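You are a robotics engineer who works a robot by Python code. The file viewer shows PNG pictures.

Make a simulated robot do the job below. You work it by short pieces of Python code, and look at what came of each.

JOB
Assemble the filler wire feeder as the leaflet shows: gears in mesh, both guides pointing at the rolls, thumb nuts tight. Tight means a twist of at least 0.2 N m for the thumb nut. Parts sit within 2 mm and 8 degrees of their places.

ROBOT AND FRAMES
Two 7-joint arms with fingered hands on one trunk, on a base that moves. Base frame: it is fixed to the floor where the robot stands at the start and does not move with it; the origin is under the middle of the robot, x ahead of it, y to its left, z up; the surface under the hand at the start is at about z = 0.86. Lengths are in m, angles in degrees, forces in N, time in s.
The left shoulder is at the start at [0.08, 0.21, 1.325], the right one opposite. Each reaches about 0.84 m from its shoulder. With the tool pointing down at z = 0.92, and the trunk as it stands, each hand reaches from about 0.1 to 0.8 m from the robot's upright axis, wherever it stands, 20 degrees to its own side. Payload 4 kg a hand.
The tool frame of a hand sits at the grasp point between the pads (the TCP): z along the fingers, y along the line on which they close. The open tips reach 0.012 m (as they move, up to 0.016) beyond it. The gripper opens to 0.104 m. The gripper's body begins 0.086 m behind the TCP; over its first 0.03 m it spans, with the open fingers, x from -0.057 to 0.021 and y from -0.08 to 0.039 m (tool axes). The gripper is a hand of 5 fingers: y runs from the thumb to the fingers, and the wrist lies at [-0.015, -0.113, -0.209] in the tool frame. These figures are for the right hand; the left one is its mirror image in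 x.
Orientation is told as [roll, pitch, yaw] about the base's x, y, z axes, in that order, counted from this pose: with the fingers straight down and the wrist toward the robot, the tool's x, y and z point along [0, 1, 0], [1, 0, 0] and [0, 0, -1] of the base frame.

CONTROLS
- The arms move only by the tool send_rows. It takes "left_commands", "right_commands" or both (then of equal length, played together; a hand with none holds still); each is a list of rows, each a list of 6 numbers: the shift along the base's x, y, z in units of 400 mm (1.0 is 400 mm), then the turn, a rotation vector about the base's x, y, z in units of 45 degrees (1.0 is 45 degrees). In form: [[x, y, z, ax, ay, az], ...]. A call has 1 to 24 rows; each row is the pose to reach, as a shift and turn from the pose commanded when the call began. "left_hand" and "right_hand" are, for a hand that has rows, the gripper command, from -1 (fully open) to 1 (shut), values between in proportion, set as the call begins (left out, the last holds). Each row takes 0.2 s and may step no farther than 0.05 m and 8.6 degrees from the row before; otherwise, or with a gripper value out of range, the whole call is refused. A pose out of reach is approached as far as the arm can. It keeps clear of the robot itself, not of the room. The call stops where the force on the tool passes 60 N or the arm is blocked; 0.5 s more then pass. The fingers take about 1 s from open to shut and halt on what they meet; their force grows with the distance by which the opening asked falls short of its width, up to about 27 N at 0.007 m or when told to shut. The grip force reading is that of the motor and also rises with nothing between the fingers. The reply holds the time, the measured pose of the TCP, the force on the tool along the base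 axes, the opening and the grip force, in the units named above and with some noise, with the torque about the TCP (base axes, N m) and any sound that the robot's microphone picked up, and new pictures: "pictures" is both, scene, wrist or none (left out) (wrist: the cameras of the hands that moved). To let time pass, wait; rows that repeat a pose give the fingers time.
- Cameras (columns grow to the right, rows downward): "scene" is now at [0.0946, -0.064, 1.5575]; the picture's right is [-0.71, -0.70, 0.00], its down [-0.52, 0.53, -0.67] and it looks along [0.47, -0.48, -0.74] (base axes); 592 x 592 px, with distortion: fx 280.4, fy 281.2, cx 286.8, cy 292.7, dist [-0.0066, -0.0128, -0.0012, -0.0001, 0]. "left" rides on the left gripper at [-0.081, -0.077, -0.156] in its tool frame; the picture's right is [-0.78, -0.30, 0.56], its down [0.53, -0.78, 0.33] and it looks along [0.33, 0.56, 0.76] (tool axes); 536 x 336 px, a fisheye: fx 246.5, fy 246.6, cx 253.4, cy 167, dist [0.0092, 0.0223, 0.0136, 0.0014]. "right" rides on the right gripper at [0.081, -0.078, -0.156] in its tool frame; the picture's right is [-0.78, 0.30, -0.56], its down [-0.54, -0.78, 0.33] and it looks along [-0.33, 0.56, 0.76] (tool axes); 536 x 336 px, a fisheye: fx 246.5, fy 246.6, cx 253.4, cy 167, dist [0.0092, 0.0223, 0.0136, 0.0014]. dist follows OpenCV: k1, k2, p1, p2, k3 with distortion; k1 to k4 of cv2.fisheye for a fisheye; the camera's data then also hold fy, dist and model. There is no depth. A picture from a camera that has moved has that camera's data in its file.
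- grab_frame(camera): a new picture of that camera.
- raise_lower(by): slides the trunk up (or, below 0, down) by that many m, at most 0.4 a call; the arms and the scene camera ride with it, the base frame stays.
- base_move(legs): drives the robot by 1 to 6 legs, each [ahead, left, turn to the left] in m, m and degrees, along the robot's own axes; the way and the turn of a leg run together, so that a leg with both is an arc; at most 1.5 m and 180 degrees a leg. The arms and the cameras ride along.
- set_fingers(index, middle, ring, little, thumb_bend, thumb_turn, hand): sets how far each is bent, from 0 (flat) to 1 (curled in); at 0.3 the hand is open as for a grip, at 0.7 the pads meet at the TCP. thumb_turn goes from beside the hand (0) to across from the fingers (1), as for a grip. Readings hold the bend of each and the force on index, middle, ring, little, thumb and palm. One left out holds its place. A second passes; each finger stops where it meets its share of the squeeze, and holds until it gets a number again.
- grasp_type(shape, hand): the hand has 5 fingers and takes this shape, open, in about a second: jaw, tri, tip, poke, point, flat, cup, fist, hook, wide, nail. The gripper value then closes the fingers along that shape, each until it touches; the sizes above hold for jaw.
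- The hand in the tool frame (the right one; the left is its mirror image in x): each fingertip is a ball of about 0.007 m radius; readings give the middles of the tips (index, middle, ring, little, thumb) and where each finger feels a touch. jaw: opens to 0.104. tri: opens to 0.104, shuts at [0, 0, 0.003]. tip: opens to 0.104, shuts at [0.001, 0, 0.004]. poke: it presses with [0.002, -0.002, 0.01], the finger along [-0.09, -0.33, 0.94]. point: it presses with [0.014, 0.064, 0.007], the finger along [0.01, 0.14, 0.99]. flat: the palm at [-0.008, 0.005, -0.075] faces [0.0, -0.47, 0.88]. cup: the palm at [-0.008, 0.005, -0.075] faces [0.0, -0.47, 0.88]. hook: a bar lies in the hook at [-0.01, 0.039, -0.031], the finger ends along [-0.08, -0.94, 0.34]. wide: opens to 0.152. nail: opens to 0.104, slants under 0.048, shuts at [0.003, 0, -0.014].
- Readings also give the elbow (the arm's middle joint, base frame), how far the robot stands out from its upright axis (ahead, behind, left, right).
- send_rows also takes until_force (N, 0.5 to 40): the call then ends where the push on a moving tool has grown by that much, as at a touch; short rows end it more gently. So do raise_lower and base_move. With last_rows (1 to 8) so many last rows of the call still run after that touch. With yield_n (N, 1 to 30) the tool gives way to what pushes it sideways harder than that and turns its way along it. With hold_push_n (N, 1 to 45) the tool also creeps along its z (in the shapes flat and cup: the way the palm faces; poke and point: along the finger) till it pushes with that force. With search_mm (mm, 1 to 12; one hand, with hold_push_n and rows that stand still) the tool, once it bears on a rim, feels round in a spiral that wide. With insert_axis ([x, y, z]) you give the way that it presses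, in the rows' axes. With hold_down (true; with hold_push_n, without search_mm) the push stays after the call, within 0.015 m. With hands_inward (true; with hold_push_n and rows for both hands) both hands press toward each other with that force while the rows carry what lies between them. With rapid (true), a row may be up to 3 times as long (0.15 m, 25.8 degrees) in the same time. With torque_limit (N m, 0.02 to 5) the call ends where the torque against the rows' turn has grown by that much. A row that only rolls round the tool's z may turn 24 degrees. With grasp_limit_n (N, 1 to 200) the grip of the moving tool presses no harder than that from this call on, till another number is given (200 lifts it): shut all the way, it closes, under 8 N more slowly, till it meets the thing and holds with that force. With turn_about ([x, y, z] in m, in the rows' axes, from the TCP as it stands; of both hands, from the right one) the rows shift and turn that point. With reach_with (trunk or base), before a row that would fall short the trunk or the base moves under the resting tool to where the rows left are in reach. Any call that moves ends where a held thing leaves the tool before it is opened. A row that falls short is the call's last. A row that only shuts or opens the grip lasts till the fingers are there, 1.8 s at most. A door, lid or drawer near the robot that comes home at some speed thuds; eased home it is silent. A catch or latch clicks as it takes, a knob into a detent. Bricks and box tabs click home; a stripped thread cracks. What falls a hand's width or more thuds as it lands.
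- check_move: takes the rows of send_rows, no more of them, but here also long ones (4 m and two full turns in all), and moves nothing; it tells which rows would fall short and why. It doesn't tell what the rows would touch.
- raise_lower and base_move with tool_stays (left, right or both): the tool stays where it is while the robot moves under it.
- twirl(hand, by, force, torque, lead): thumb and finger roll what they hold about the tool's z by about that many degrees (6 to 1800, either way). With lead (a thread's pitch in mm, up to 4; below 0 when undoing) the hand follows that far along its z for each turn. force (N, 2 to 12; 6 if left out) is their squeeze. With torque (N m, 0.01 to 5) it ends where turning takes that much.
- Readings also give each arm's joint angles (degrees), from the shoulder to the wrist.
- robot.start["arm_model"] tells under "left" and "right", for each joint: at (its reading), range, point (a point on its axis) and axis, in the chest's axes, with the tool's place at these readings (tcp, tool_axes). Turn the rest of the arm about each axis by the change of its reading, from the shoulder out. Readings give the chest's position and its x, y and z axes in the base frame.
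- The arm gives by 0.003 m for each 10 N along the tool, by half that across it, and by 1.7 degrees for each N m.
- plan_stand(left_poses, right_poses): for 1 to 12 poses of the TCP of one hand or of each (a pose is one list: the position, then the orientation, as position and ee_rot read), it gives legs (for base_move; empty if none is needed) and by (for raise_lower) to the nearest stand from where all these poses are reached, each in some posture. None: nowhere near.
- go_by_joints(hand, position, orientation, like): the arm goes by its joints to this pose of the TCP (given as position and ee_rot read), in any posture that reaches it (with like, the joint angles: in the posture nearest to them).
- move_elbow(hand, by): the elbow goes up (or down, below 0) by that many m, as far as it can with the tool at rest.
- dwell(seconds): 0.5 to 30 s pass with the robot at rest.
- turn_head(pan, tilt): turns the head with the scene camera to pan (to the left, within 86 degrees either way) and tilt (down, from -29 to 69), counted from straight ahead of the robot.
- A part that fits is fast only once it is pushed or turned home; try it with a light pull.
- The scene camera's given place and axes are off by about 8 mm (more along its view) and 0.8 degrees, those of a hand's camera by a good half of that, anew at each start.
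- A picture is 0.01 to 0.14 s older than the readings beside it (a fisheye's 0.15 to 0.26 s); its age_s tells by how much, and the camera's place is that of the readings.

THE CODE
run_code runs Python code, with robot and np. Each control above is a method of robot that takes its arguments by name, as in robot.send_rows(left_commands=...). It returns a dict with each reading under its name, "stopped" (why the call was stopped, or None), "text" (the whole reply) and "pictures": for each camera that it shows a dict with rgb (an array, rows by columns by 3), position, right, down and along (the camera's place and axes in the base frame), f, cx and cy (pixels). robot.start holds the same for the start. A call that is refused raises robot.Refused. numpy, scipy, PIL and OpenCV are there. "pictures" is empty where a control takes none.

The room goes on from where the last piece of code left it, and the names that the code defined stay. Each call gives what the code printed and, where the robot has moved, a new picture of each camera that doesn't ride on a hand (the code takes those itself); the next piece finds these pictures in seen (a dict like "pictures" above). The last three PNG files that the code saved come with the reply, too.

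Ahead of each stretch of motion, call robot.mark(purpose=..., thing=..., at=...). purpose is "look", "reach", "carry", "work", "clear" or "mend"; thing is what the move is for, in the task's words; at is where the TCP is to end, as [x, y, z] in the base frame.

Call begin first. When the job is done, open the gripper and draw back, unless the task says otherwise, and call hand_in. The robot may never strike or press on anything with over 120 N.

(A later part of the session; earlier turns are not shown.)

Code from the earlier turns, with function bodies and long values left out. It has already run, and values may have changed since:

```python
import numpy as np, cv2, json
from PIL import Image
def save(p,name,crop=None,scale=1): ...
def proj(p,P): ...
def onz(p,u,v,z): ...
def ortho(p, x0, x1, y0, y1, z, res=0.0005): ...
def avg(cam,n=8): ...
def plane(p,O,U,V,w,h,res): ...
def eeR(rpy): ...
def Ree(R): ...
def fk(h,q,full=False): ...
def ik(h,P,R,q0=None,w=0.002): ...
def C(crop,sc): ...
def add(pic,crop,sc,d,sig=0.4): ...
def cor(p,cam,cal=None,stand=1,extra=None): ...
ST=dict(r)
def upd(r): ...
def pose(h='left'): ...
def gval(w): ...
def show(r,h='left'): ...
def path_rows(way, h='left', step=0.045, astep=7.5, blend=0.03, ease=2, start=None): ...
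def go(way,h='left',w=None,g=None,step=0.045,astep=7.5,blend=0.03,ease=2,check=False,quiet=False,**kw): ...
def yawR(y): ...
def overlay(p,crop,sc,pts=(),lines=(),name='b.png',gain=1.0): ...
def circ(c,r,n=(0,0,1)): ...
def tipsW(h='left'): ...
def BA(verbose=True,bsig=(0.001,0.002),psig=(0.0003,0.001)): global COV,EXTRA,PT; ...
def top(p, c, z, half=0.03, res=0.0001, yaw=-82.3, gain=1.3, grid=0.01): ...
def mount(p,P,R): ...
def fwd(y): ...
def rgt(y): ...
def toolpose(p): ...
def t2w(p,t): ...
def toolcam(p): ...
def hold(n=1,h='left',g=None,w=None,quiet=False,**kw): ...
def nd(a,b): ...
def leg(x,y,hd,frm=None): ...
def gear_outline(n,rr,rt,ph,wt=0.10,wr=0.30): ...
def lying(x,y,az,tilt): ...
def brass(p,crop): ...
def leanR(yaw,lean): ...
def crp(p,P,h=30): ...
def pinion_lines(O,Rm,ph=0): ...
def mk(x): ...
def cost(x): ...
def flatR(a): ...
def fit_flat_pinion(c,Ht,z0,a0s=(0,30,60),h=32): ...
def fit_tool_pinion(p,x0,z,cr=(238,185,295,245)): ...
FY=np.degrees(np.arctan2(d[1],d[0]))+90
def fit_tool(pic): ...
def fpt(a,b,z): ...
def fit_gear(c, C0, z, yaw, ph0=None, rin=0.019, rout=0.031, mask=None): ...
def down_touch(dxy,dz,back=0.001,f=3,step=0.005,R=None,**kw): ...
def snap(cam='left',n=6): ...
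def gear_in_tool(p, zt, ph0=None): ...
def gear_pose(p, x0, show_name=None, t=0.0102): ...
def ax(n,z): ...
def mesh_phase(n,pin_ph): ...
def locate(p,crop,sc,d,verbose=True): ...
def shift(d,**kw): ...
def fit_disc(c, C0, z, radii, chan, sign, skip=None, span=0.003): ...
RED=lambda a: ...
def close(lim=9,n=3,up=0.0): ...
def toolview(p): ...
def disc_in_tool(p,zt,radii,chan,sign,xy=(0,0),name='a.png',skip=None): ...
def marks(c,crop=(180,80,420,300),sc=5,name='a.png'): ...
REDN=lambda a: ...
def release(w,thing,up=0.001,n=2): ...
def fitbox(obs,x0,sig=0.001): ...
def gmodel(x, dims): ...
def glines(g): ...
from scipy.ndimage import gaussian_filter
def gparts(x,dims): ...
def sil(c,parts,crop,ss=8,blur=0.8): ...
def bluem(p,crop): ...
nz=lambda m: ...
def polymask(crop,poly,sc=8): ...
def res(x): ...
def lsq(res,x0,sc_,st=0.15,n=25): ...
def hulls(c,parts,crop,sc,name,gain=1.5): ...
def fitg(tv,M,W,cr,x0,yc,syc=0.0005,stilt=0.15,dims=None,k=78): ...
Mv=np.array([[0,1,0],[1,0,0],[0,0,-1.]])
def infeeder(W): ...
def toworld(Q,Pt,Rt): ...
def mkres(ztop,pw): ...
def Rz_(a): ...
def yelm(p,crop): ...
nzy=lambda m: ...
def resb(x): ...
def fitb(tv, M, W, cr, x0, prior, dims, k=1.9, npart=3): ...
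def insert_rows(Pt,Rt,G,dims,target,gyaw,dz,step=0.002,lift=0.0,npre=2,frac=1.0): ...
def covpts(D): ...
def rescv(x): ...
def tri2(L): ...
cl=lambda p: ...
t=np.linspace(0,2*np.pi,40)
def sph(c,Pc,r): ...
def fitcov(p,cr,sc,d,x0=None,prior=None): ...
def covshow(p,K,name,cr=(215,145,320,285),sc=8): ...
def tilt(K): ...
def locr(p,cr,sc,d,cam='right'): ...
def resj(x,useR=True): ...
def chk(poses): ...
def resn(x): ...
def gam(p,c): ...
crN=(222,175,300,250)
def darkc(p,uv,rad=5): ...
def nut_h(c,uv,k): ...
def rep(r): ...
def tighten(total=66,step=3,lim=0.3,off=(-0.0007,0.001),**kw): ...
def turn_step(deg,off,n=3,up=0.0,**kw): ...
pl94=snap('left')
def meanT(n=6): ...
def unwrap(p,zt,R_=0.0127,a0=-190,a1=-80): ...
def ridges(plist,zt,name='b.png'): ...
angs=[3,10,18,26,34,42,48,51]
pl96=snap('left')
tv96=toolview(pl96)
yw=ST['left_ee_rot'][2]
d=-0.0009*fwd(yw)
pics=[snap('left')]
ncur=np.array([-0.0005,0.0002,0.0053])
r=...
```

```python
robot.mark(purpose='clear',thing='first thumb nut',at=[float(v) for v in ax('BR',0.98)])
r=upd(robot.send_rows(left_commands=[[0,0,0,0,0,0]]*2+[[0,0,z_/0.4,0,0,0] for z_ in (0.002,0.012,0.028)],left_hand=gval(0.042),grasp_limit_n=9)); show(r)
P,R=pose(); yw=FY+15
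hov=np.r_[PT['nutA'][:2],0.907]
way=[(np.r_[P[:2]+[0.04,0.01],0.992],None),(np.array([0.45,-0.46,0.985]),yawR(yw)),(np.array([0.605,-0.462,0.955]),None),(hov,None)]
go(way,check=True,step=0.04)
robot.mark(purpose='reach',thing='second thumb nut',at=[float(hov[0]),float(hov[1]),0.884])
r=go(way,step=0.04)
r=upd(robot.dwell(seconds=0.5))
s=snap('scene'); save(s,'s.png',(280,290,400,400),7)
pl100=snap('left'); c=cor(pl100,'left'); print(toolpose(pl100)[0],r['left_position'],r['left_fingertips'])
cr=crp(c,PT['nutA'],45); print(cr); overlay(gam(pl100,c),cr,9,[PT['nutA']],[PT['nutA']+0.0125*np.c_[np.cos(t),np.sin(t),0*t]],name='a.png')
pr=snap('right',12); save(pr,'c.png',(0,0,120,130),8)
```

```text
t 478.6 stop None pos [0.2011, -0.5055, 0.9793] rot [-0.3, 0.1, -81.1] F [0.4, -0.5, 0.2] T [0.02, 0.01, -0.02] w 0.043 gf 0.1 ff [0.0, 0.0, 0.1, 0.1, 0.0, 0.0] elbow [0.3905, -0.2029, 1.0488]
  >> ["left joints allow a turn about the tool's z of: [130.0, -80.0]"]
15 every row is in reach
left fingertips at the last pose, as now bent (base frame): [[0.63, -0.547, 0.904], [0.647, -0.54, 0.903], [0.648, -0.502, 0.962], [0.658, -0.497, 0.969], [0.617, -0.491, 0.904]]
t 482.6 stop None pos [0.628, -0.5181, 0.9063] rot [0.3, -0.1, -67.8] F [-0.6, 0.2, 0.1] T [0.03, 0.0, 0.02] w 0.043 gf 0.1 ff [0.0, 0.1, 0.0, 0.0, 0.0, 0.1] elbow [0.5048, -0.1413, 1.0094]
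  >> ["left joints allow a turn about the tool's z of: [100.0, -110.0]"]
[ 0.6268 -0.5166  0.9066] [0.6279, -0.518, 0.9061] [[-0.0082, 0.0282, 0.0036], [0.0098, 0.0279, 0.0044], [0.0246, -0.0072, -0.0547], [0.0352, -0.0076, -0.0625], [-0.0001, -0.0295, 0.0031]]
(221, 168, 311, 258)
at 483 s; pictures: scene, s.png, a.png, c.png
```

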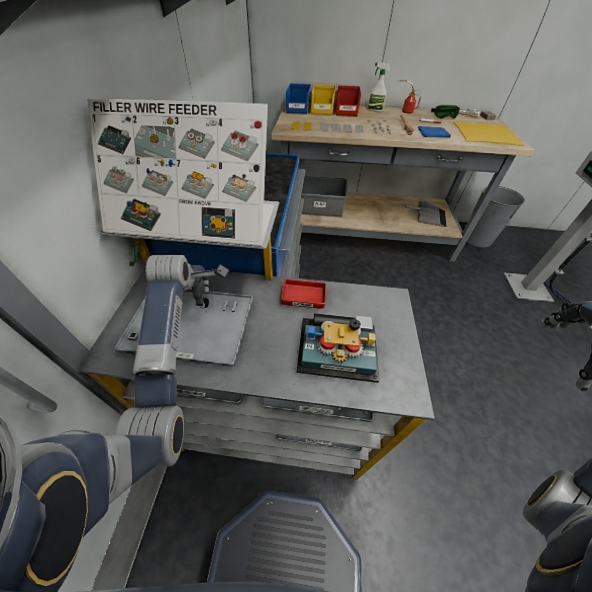

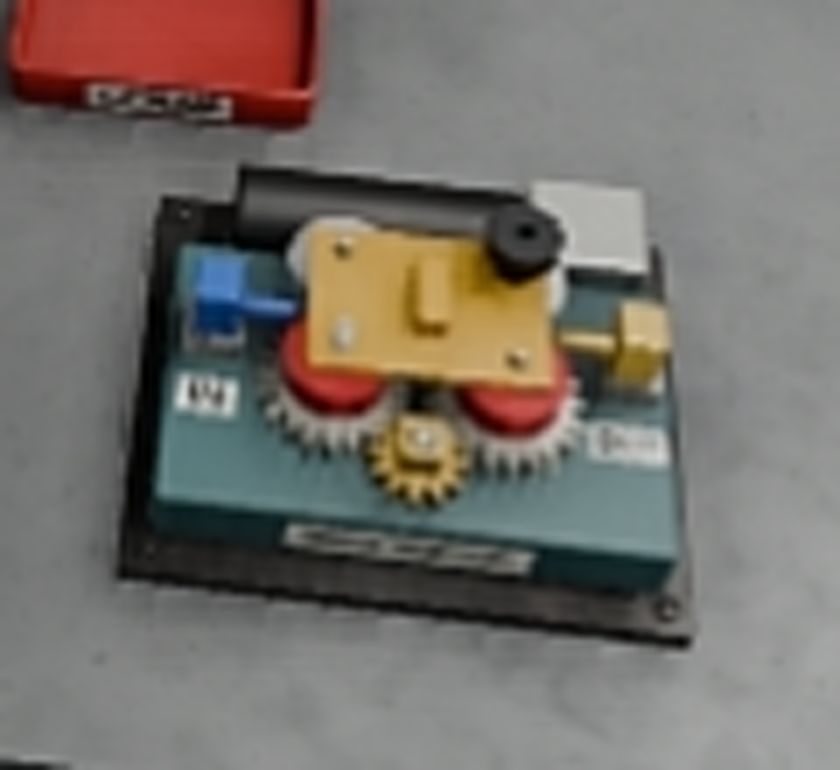

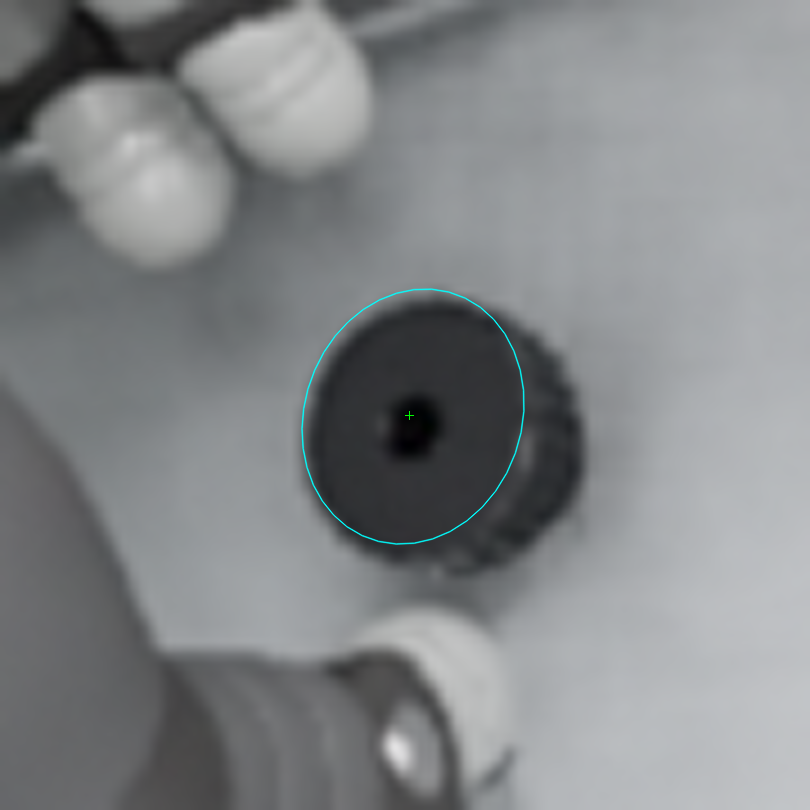

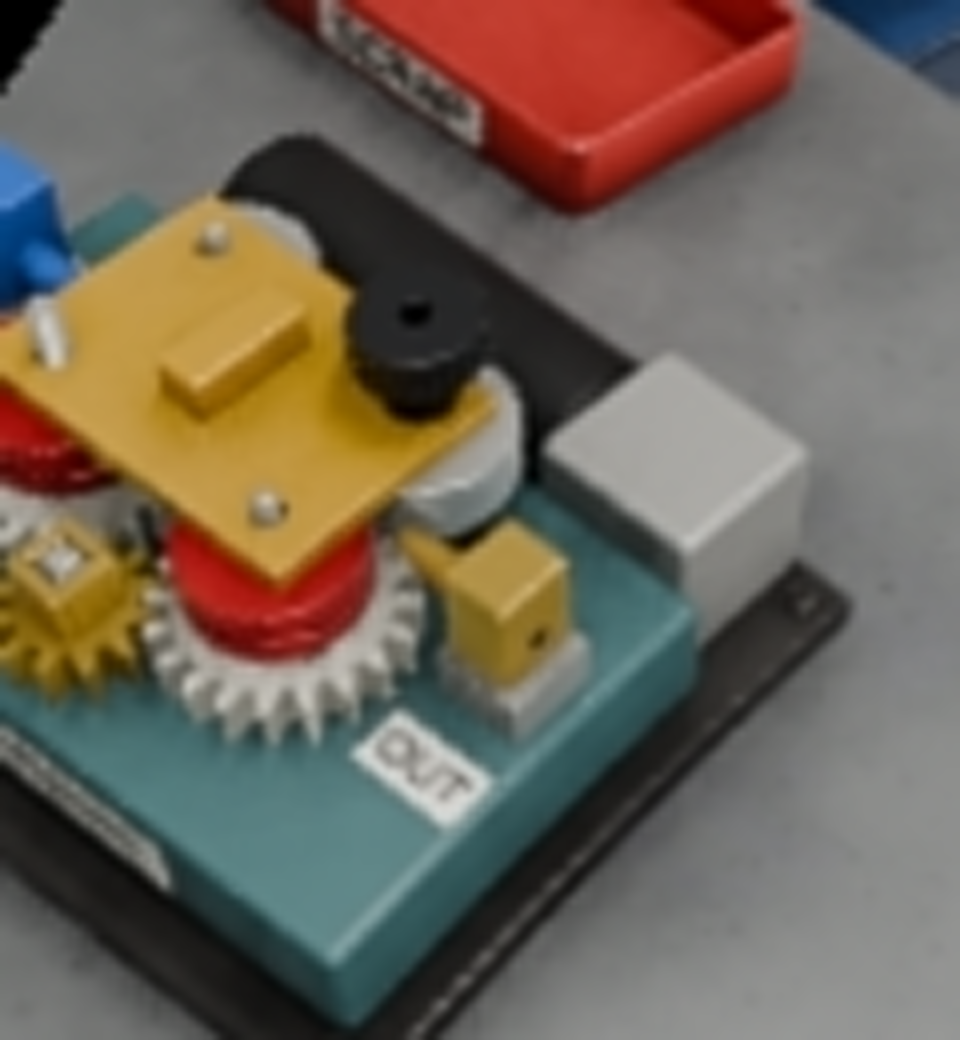

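```python
tv=toolview(pl100); uv=darkc(pl100,C((221,168),9)(412,428),4); nrel=onz(tv,*uv,0.8852-0.9063); print(nrel)
d=(nrel[0]+0.0005)*fwd(yw)-(nrel[1]-0.0005)*rgt(yw)
r=down_touch(d[:2],0.0228,back=0,f=3,step=0.006,R=yawR(yw))
r=close(lim=9,n=6)
pl101=snap('left'); tv101=toolview(pl101)
uv=darkc(pl101,proj(tv101,np.array([-0.0005,0.0005,0.0017]))[0]); nc=onz(tv101,*uv,0.8852-r['left_position'][2]); print(uv,nc)
overlay(gam(pl101,tv101),crN,12,[nc],[nc+[0,0,z_]+r_*np.c_[np.cos(t),np.sin(t),0*t] for z_,r_ in((0,0.0125),(-0.011,0.0125))],name='a.png')
```

```text
[ 0.0011  0.0004 -0.0211]
t 484.4 stop None pos [0.6264, -0.5182, 0.8831] rot [-0.1, 0.2, -67.3] F [-1.0, -0.6, -0.2] T [0.01, -0.03, -0.04] w 0.043 gf 0.1 ff [0.1, 0.0, 0.0, 0.0, 0.1, 0.0] elbow [0.5042, -0.1346, 1.0048]
  >> ["left joints allow a turn about the tool's z of: [100.0, -100.0]"]
t 486.9 stop None pos [0.6264, -0.5184, 0.8834] rot [-0.1, 0.2, -67.3] F [0.4, 1.8, 0.0] T [-0.01, 0.01, 0.05] w 0.0189 gf 8.4 ff [3.1, 3.5, 0.1, 0.0, 6.2, 0.0] elbow [0.5042, -0.1346, 1.0048]
  >> ['left_mean force: [0.05, 0.22, -0.07]', 'left_touch: [[-0.0056, 0.0097, 0.0041], [0.006, 0.0119, 0.0041], -, -, [-0.0003, -0.0124, 0.0028]]', 'right_mean force: [0.05, -0.01, 0.0]', "left joints allow a turn about the tool's z of: [100.0, -100.0]"]
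[[-0.0093, 0.0148, 0.0042], [0.0082, 0.0163, 0.0032], [0.0245, -0.0054, -0.0638], [0.0362, -0.0068, -0.0696], [0.0007, -0.0191, 0.0033]]
[250.8033 212.1351] [-0.0001  0.0017  0.0018]
at 487 s; pictures: scene, a.png
```

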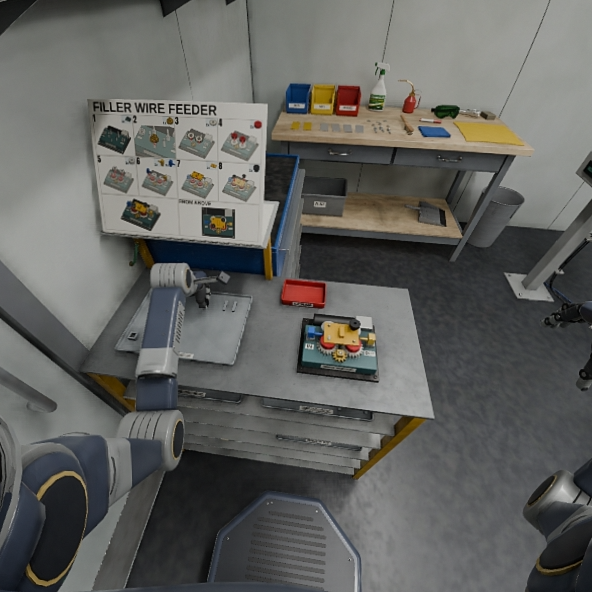

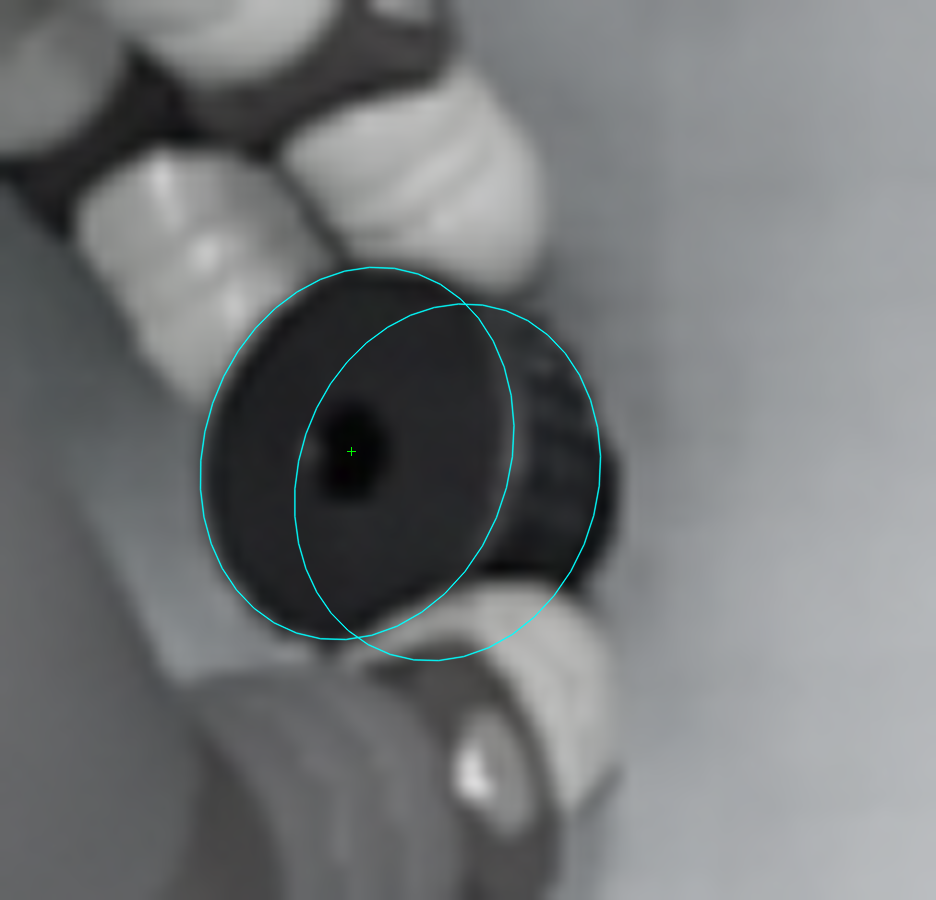

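```python
P,R=pose(); yw=FY+45; R2=yawR(yw); off=R2@Mv@nc
hov=np.r_[ax('FL',0)[:2]-off[:2],0.972]
robot.mark(purpose='carry',thing='second thumb nut',at=[float(hov[0]),float(hov[1]),0.957])
way=[(P+[0,0,0.024],None),(np.array([0.595,-0.46,0.955]),None),(np.array([0.40,-0.455,0.988]),yawR(FY+30)),(np.r_[hov[:2]+[0.006,0],0.988],R2),(hov,None)]
r=go(way,step=0.033,blend=0.02); print(r['left_fingertips'])
r=upd(robot.dwell(seconds=0.6)); show(r)
pl102=snap('left'); c=cor(pl102,'left'); marks(c,(160,90,400,330),5,name='a.png'); tv102=toolview(pl102)
overlay(gam(pl102,tv102),crN,12,[nc],[nc+[0,0,z_]+r_*np.c_[np.cos(t),np.sin(t),0*t] for z_,r_ in((0,0.0125),(-0.011,0.0125),(-0.021,0.007))],name='b.png')
pr=snap('right',12); save(pr,'c.png',(0,0,120,130),8)
```

```text
t 490.6 stop None pos [0.2559, -0.4601, 0.9718] rot [0.2, 0.1, -37.2] F [0.3, -0.4, -0.7] T [0.02, 0.03, -0.02] w 0.0188 gf 8.9 ff [3.7, 4.1, 0.1, 0.0, 7.6, 0.0] elbow [0.3727, -0.1899, 1.0469]
  >> ['left_touch: [[-0.0056, 0.0101, 0.0043], [0.007, 0.0111, 0.0021], -, -, [0.0001, -0.0125, 0.0032]]', "left joints allow a turn about the tool's z of: [230.0, -80.0]"]
[[-0.0087, 0.014, 0.0042], [0.0082, 0.0163, 0.0032], [0.0245, -0.0041, -0.0655], [0.037, -0.005, -0.0712], [-0.0004, -0.0176, 0.003]]
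t 491.2 stop None pos [0.256, -0.4616, 0.9714] rot [-0.1, -0.1, -37.2] F [0.0, -0.2, -0.3] T [0.0, 0.01, -0.02] w 0.0188 gf 9.1 ff [3.7, 4.1, 0.0, 0.0, 7.7, 0.0] elbow [0.3681, -0.1922, 1.0445]
  >> ['left_mean force: [-0.04, -0.26, 0.14]', 'left_touch: [[-0.0065, 0.01, 0.0038], [0.0075, 0.0112, 0.0022], -, -, [0.0002, -0.0124, 0.0034]]', 'right_mean force: [0.22, 0.16, 0.04]']
{'shaft': [705, 847], 'FL': [555, 647], 'FR': [876, 756], 'BL': [641, 453], 'BR': [938, 512], 'IN': [498, 528], 'OUT': [1184, 727], 'lIN': [488, 648], 'lOUT': [1141, 874], 'lO3': [1060, 888], 'lO4': [1084, 819], 'lI1': [533, 634], 'lI2': [513, 690], 'lI3': [445, 662], 'lI4': [463, 609], 'gb4': [1110, 276], 'scrFR': [1148, 1125]}
at 491 s; pictures: scene, a.png, b.png, c.png
```

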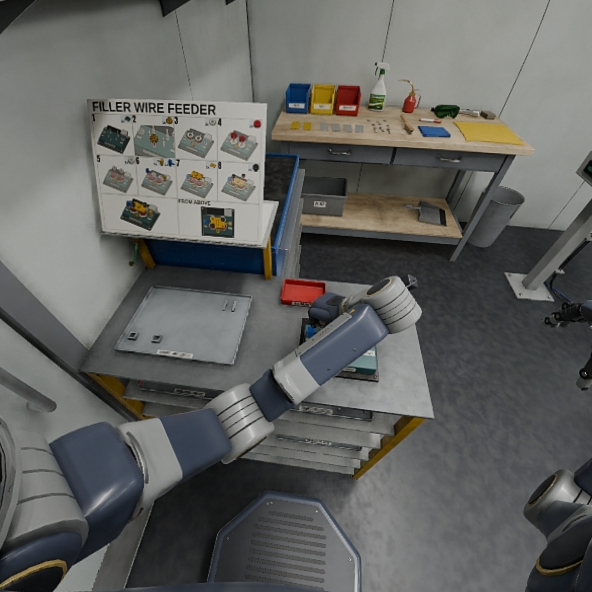

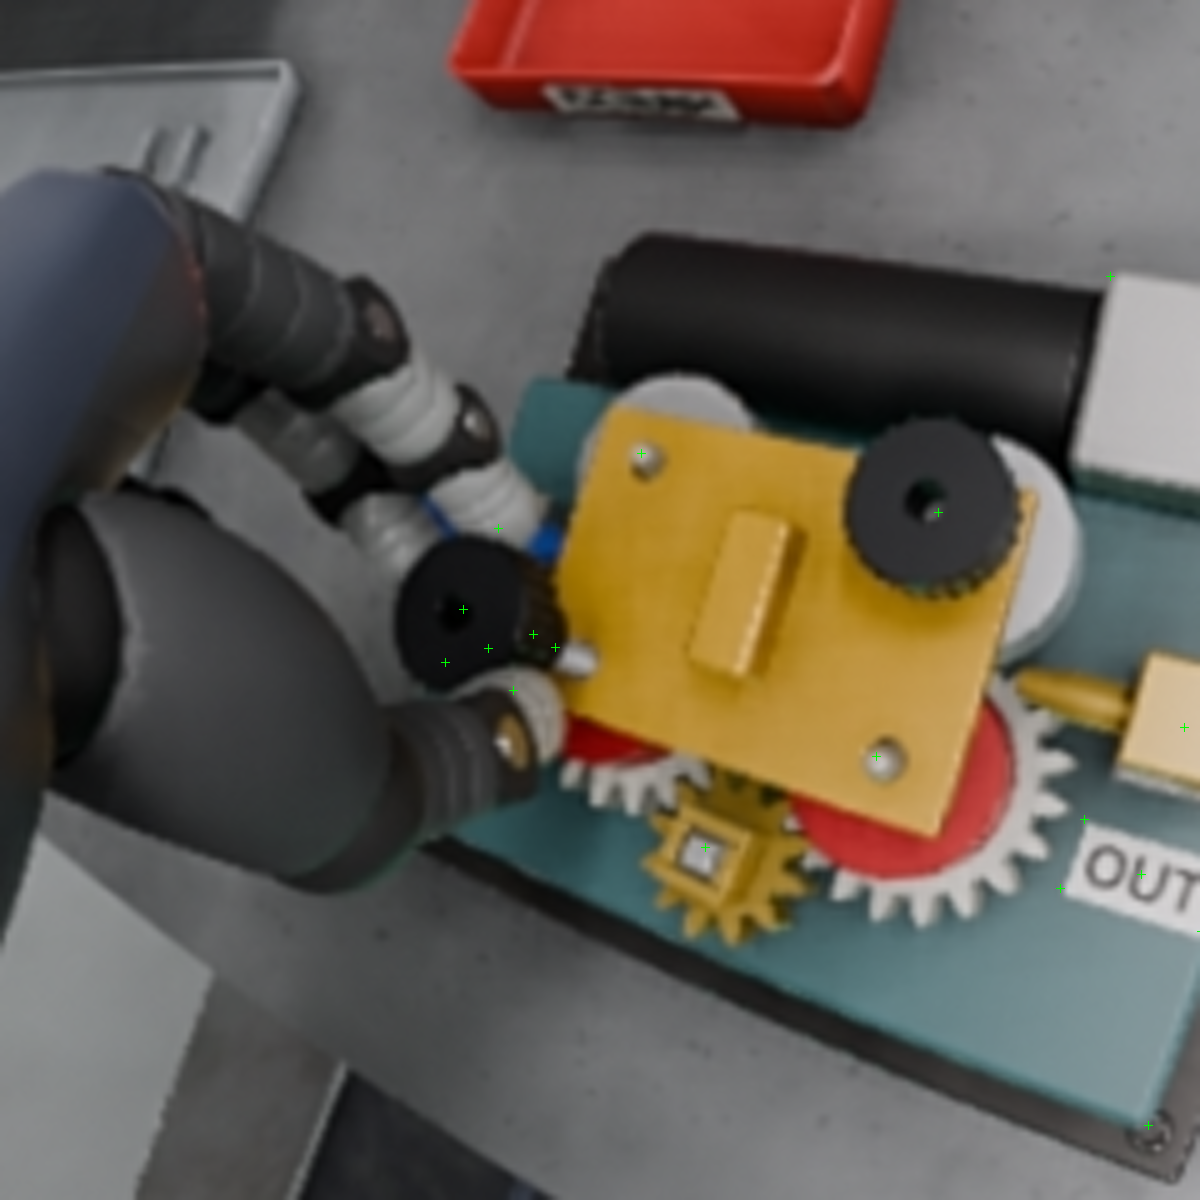

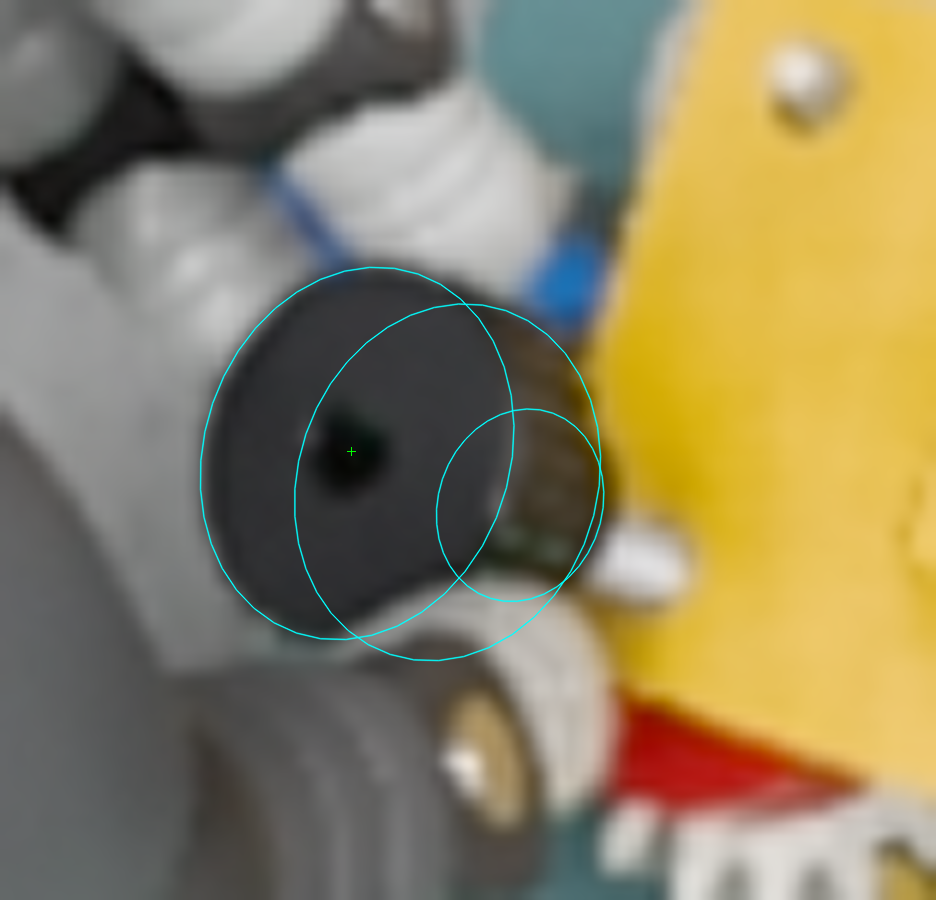

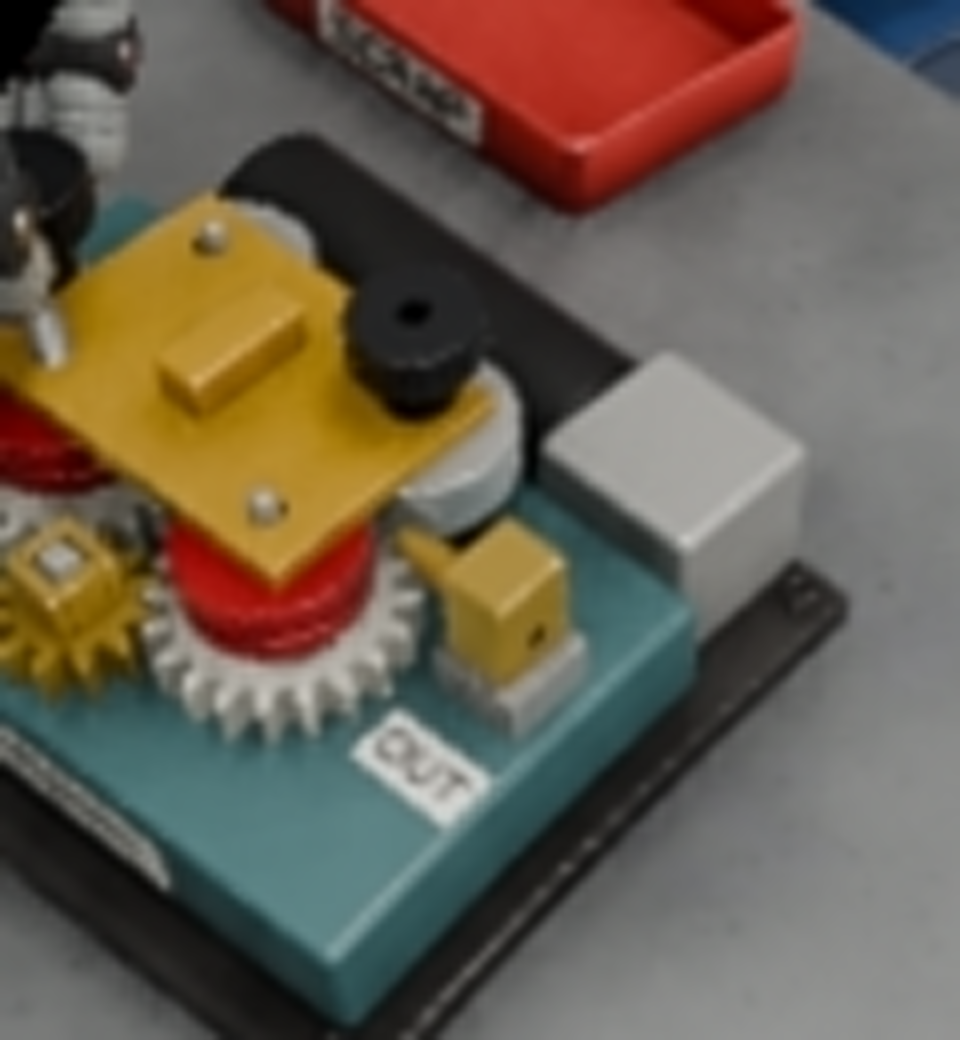

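```python
PT['N1']=ax('BR',0.955)
Pt,Rt,cc=locate(pl102,(160,90),5,{'shaft':(701,855),'FR':(878,762),'BL':(641,457),'lO3':(1062,896),'lO4':(1086,825),'gb4':(1115,272),'scrFR':(1150,1133),'N1':(925,500)})
print(Pt,Ree(Rt))
uv=darkc(pl102,uv); nc=onz(tv102,*uv,0.0018); print(nc)
nb=toworld(nc+[-0.0002,-0.0004,-0.021],Pt,Rt)[0]; e=(infeeder(nb)-infeeder(ax('FL',0.9455)))[0]; print('neck bottom vs stud tip',e.round(1))
overlay(gam(pl102,cc),(225,190,300,250),11,[ax('FL',0.9455)],[ax('FL',z_)+r_*np.c_[np.cos(t),np.sin(t),0*t] for z_,r_ in((0.9335,0.0035),(0.9455,0.003))],name='c.png')
if np.hypot(*e[:2])<3.5:
    d=(ax('FL',0.9455)-nb)[:2]
    r=down_touch(d,0.018,back=0,f=2.5,step=0.0018)
    r=upd(robot.dwell(seconds=0.5)); show(r); print(r['left_fingertips'])
    pl103=snap('left'); tv103=toolview(pl103); marks(cor(pl103,'left'),(160,90,400,330),5,name='a.png')
    overlay(gam(pl103,tv103),crN,12,[nc],[nc+[0,0,z_]+r_*np.c_[np.cos(t),np.sin(t),0*t] for z_,r_ in((0,0.0125),(-0.011,0.0125))],name='b.png')
```

```text
locate shift [ 1.1 -0.6 -2. ] [ 0.01 -0.03  0.04] rms 0.35
[ 0.2565 -0.4599  0.9709] [ -0.1153  -0.0858 -37.2412]
[-0.0003  0.0021  0.0018]
neck bottom vs stud tip [-1.   0.9  6.1]
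t 494.0 stop stopped in row 10 (left hand): the force on the tool changed by as much as was asked; the commanded pose now lies on the row's line, as far along as the tool got pos [0.255, -0.4602, 0.9573] rot [-0.1, -0.1, -37.2] F [0.6, 0.3, 0.9] T [-0.03, 0.01, -0.02] w 0.0188 gf 9.0 ff [3.9, 4.8, 0.1, 0.0, 7.7, 0.0] elbow [0.3693, -0.1838, 1.0398]
  >> ['left_touch: [[-0.0069, 0.0094, 0.0035], [0.0064, 0.0106, 0.0024], -, -, [0.001, -0.0131, 0.0032]]', "left joints allow a turn about the tool's z of: [220.0, -80.0]", "stopped in row 10 (left hand): the force on the tool changed by as much as was asked; the commanded pose now lies on the row's line, as far along as the tool got"]
t 494.5 stop None pos [0.255, -0.4602, 0.9573] rot [-0.1, -0.1, -37.2] F [1.4, 0.3, 0.7] T [0.0, 0.0, 0.01] w 0.0188 gf 8.7 ff [3.9, 4.7, 0.0, 0.0, 7.7, 0.0] elbow [0.3693, -0.1838, 1.0398]
  >> ['left_mean force: [1.0, -0.13, 0.76]', 'left_touch: [[-0.0057, 0.0091, 0.0041], [0.0068, 0.0117, 0.0027], -, -, [0.0013, -0.0136, 0.0028]]', 'right_mean force: [0.09, 0.01, 0.02]']
[[-0.0084, 0.0139, 0.004], [0.0094, 0.0151, 0.0028], [0.0245, -0.0041, -0.0655], [0.037, -0.005, -0.0712], [0.001, -0.0178, 0.0026]]
{'shaft': [663, 843], 'FL': [502, 628], 'FR': [840, 745], 'BL': [594, 423], 'BR': [907, 481], 'IN': [453, 507], 'OUT': [1175, 715], 'lIN': [443, 634], 'lOUT': [1129, 874], 'lO2': [1194, 936], 'lO3': [1043, 889], 'lO4': [1069, 815], 'lI1': [490, 619], 'lI2': [468, 677], 'lI3': [399, 648], 'lI4': [418, 593], 'gb4': [1094, 236], 'scrFR': [1137, 1141]}
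at 494 s; pictures: scene, c.png, a.png, b.png
```

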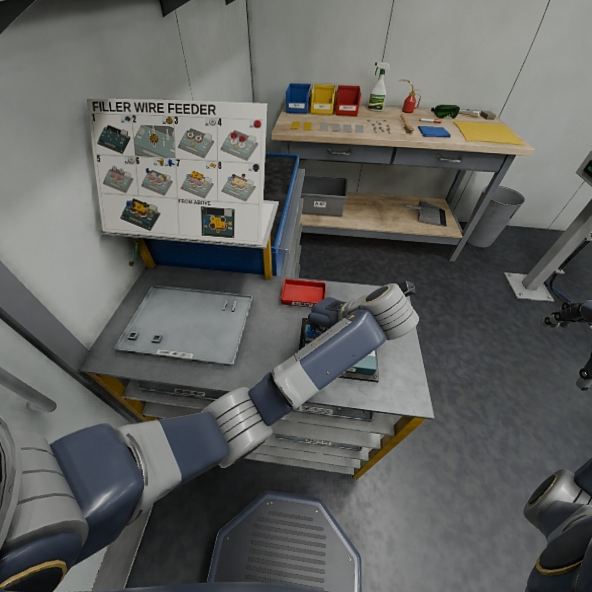

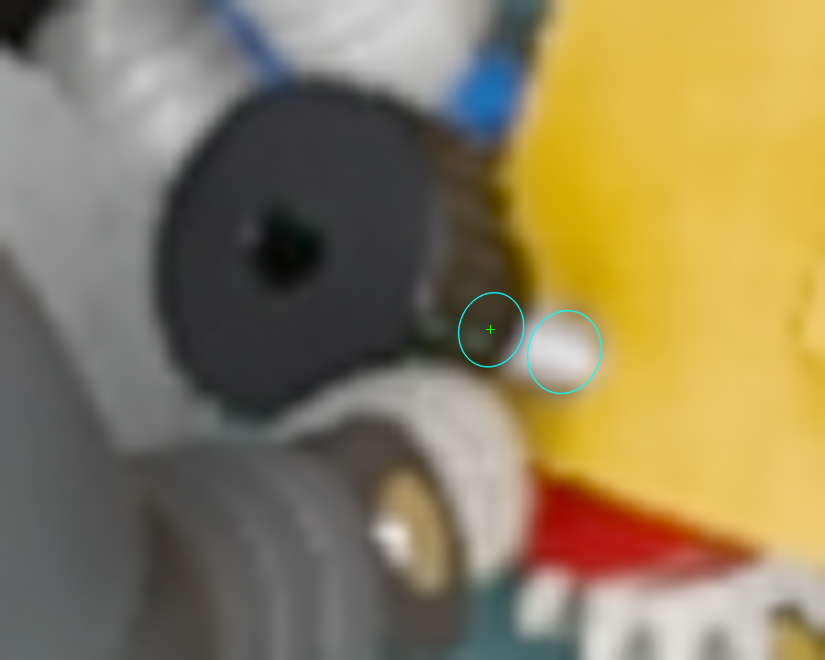

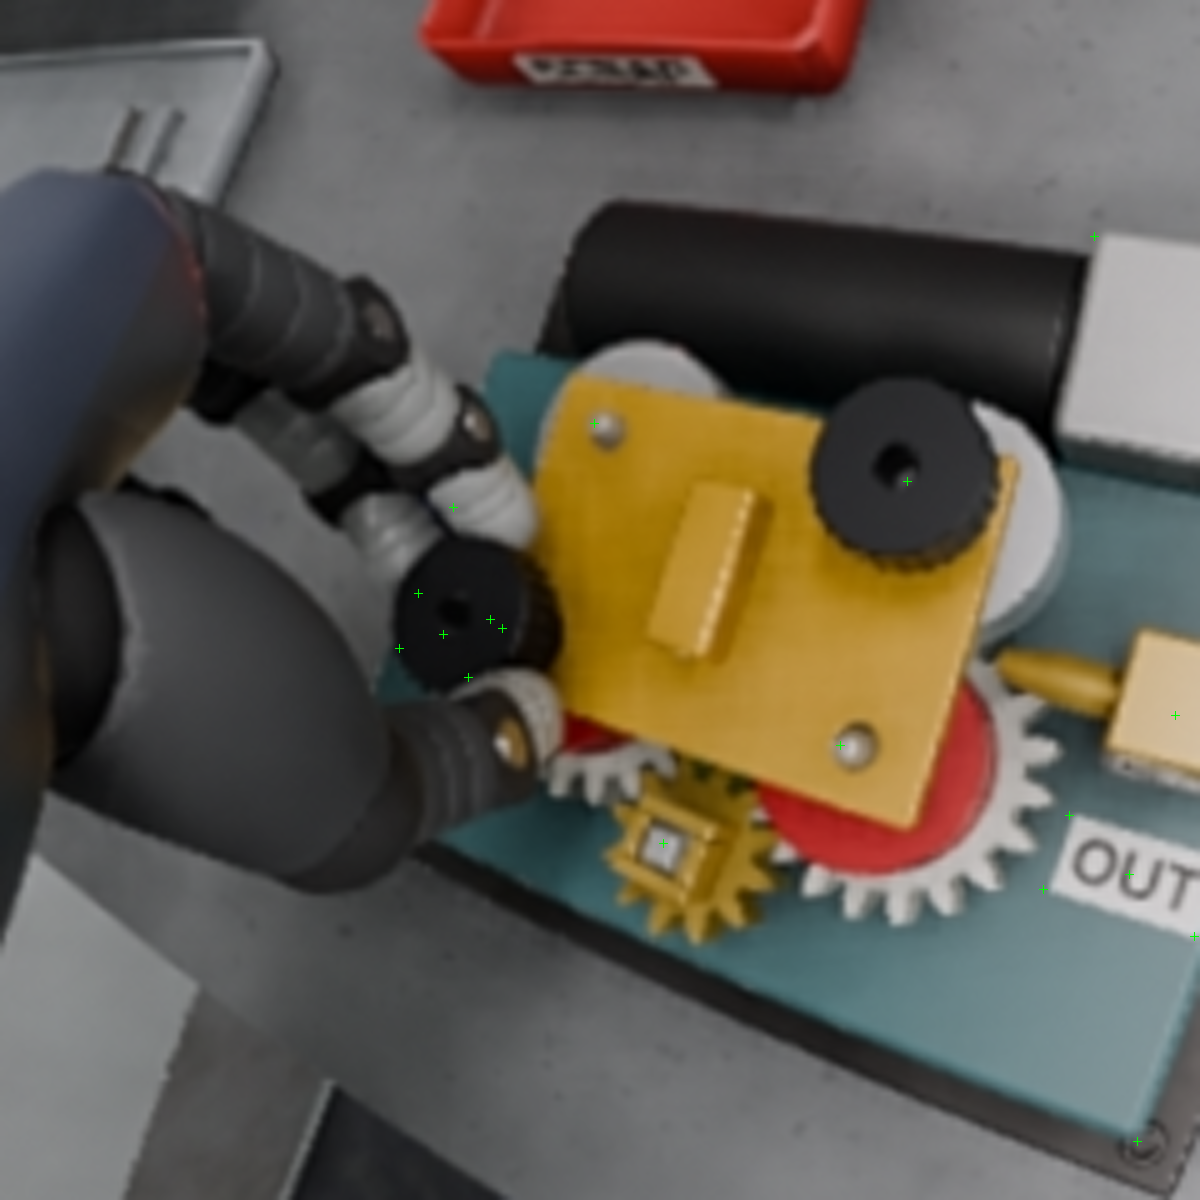

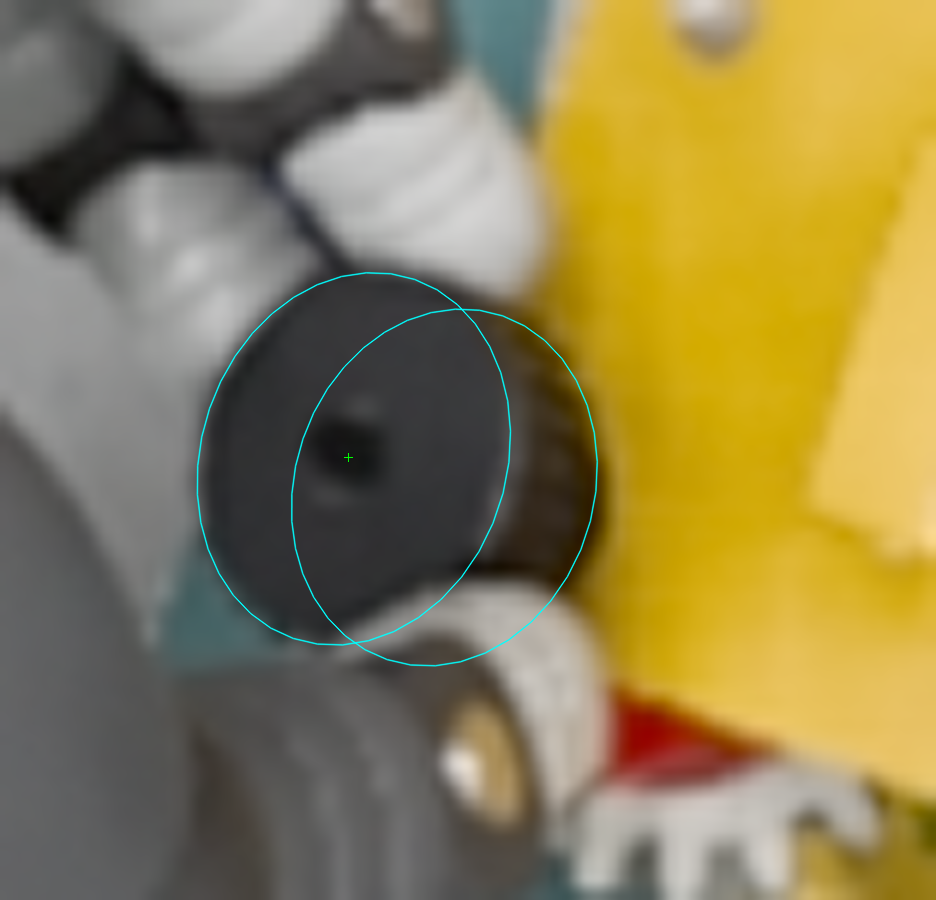

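```python
yw=ST['left_ee_rot'][2]; ta=nc[0]*fwd(yw)-nc[1]*rgt(yw)
robot.mark(purpose='work',thing='second thumb nut',at=[float(v) for v in ax('FL',0.953)])
rows=[[0,0,0,0,0,a/45] for a in (-4,-11,-19,-27,-35,-43,-50,-55)]
r=upd(robot.send_rows(left_commands=rows,hold_push_n=3,torque_limit=0.15,turn_about=[float(v) for v in ta])); show(r)
if r['stopped'] is None:
    robot.mark(purpose='reach',thing='second thumb nut',at=[float(v) for v in ax('FL',0.958)])
    rows=[[0,0,z_/0.4,0,0,0] for z_ in (0.0005,0.002,0.010,0.019,0.023)]
    r=upd(robot.send_rows(left_commands=rows,left_hand=gval(0.040))); show(r)
    r=upd(robot.grasp_type(shape='tip',hand='left')); show(r)
pl104=snap('left'); marks(cor(pl104,'left'),(160,90,400,330),5,name='a.png')
pr=snap('right',12); save(pr,'c.png',(0,0,120,130),8)
```

```text
t 496.5 stop None pos [0.2535, -0.4578, 0.9566] rot [0.2, -0.2, -92.1] F [1.3, -0.5, 1.8] T [-0.03, -0.01, 0.03] w 0.0188 gf 8.6 ff [3.9, 5.3, 0.0, 0.0, 8.0, 0.1] elbow [0.4308, -0.1467, 1.0008]
  >> ['left_touch: [[-0.006, 0.0103, 0.0037], [0.0068, 0.0116, 0.0036], -, -, [-0.0001, -0.0131, 0.0023]]', "left joints allow a turn about the tool's z of: [170.0, -140.0]"]
t 499.3 stop None pos [0.2536, -0.4579, 0.977] rot [0.1, -0.1, -92.0] F [0.1, -0.5, 0.7] T [0.02, 0.02, 0.01] w 0.0397 gf 0.1 ff [0.0, 0.1, 0.0, 0.0, 0.0, 0.0] elbow [0.4271, -0.1555, 1.0091]
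  >> ["left joints allow a turn about the tool's z of: [170.0, -130.0]"]
t 500.2 stop None pos [0.2536, -0.4579, 0.977] rot [0.1, -0.1, -92.0] F [0.8, 0.5, 0.2] T [0.01, 0.02, 0.0] w 0.0967 gf 0.1 ff [0.1, 0.1, 0.0, 0.0, 0.1, 0.1] elbow [0.4271, -0.1555, 1.0091]
{'shaft': [818, 673], 'FL': [568, 647], 'FR': [832, 441], 'BL': [493, 501], 'BR': [699, 288], 'IN': [453, 720], 'OUT': [978, 266], 'lIN': [533, 820], 'lOUT': [1071, 374], 'lO1': [1098, 309], 'lO2': [1140, 351], 'lO3': [1045, 441], 'lO4': [1004, 396], 'lI1': [554, 770], 'lI2': [582, 820], 'lI3': [514, 869], 'lI4': [487, 821], 'gb1': [786, 39], 'gb2': [884, 124], 'gb4': [662, 158], 'scrBR': [874, 108]}
at 500 s; pictures: scene, a.png, c.png
```

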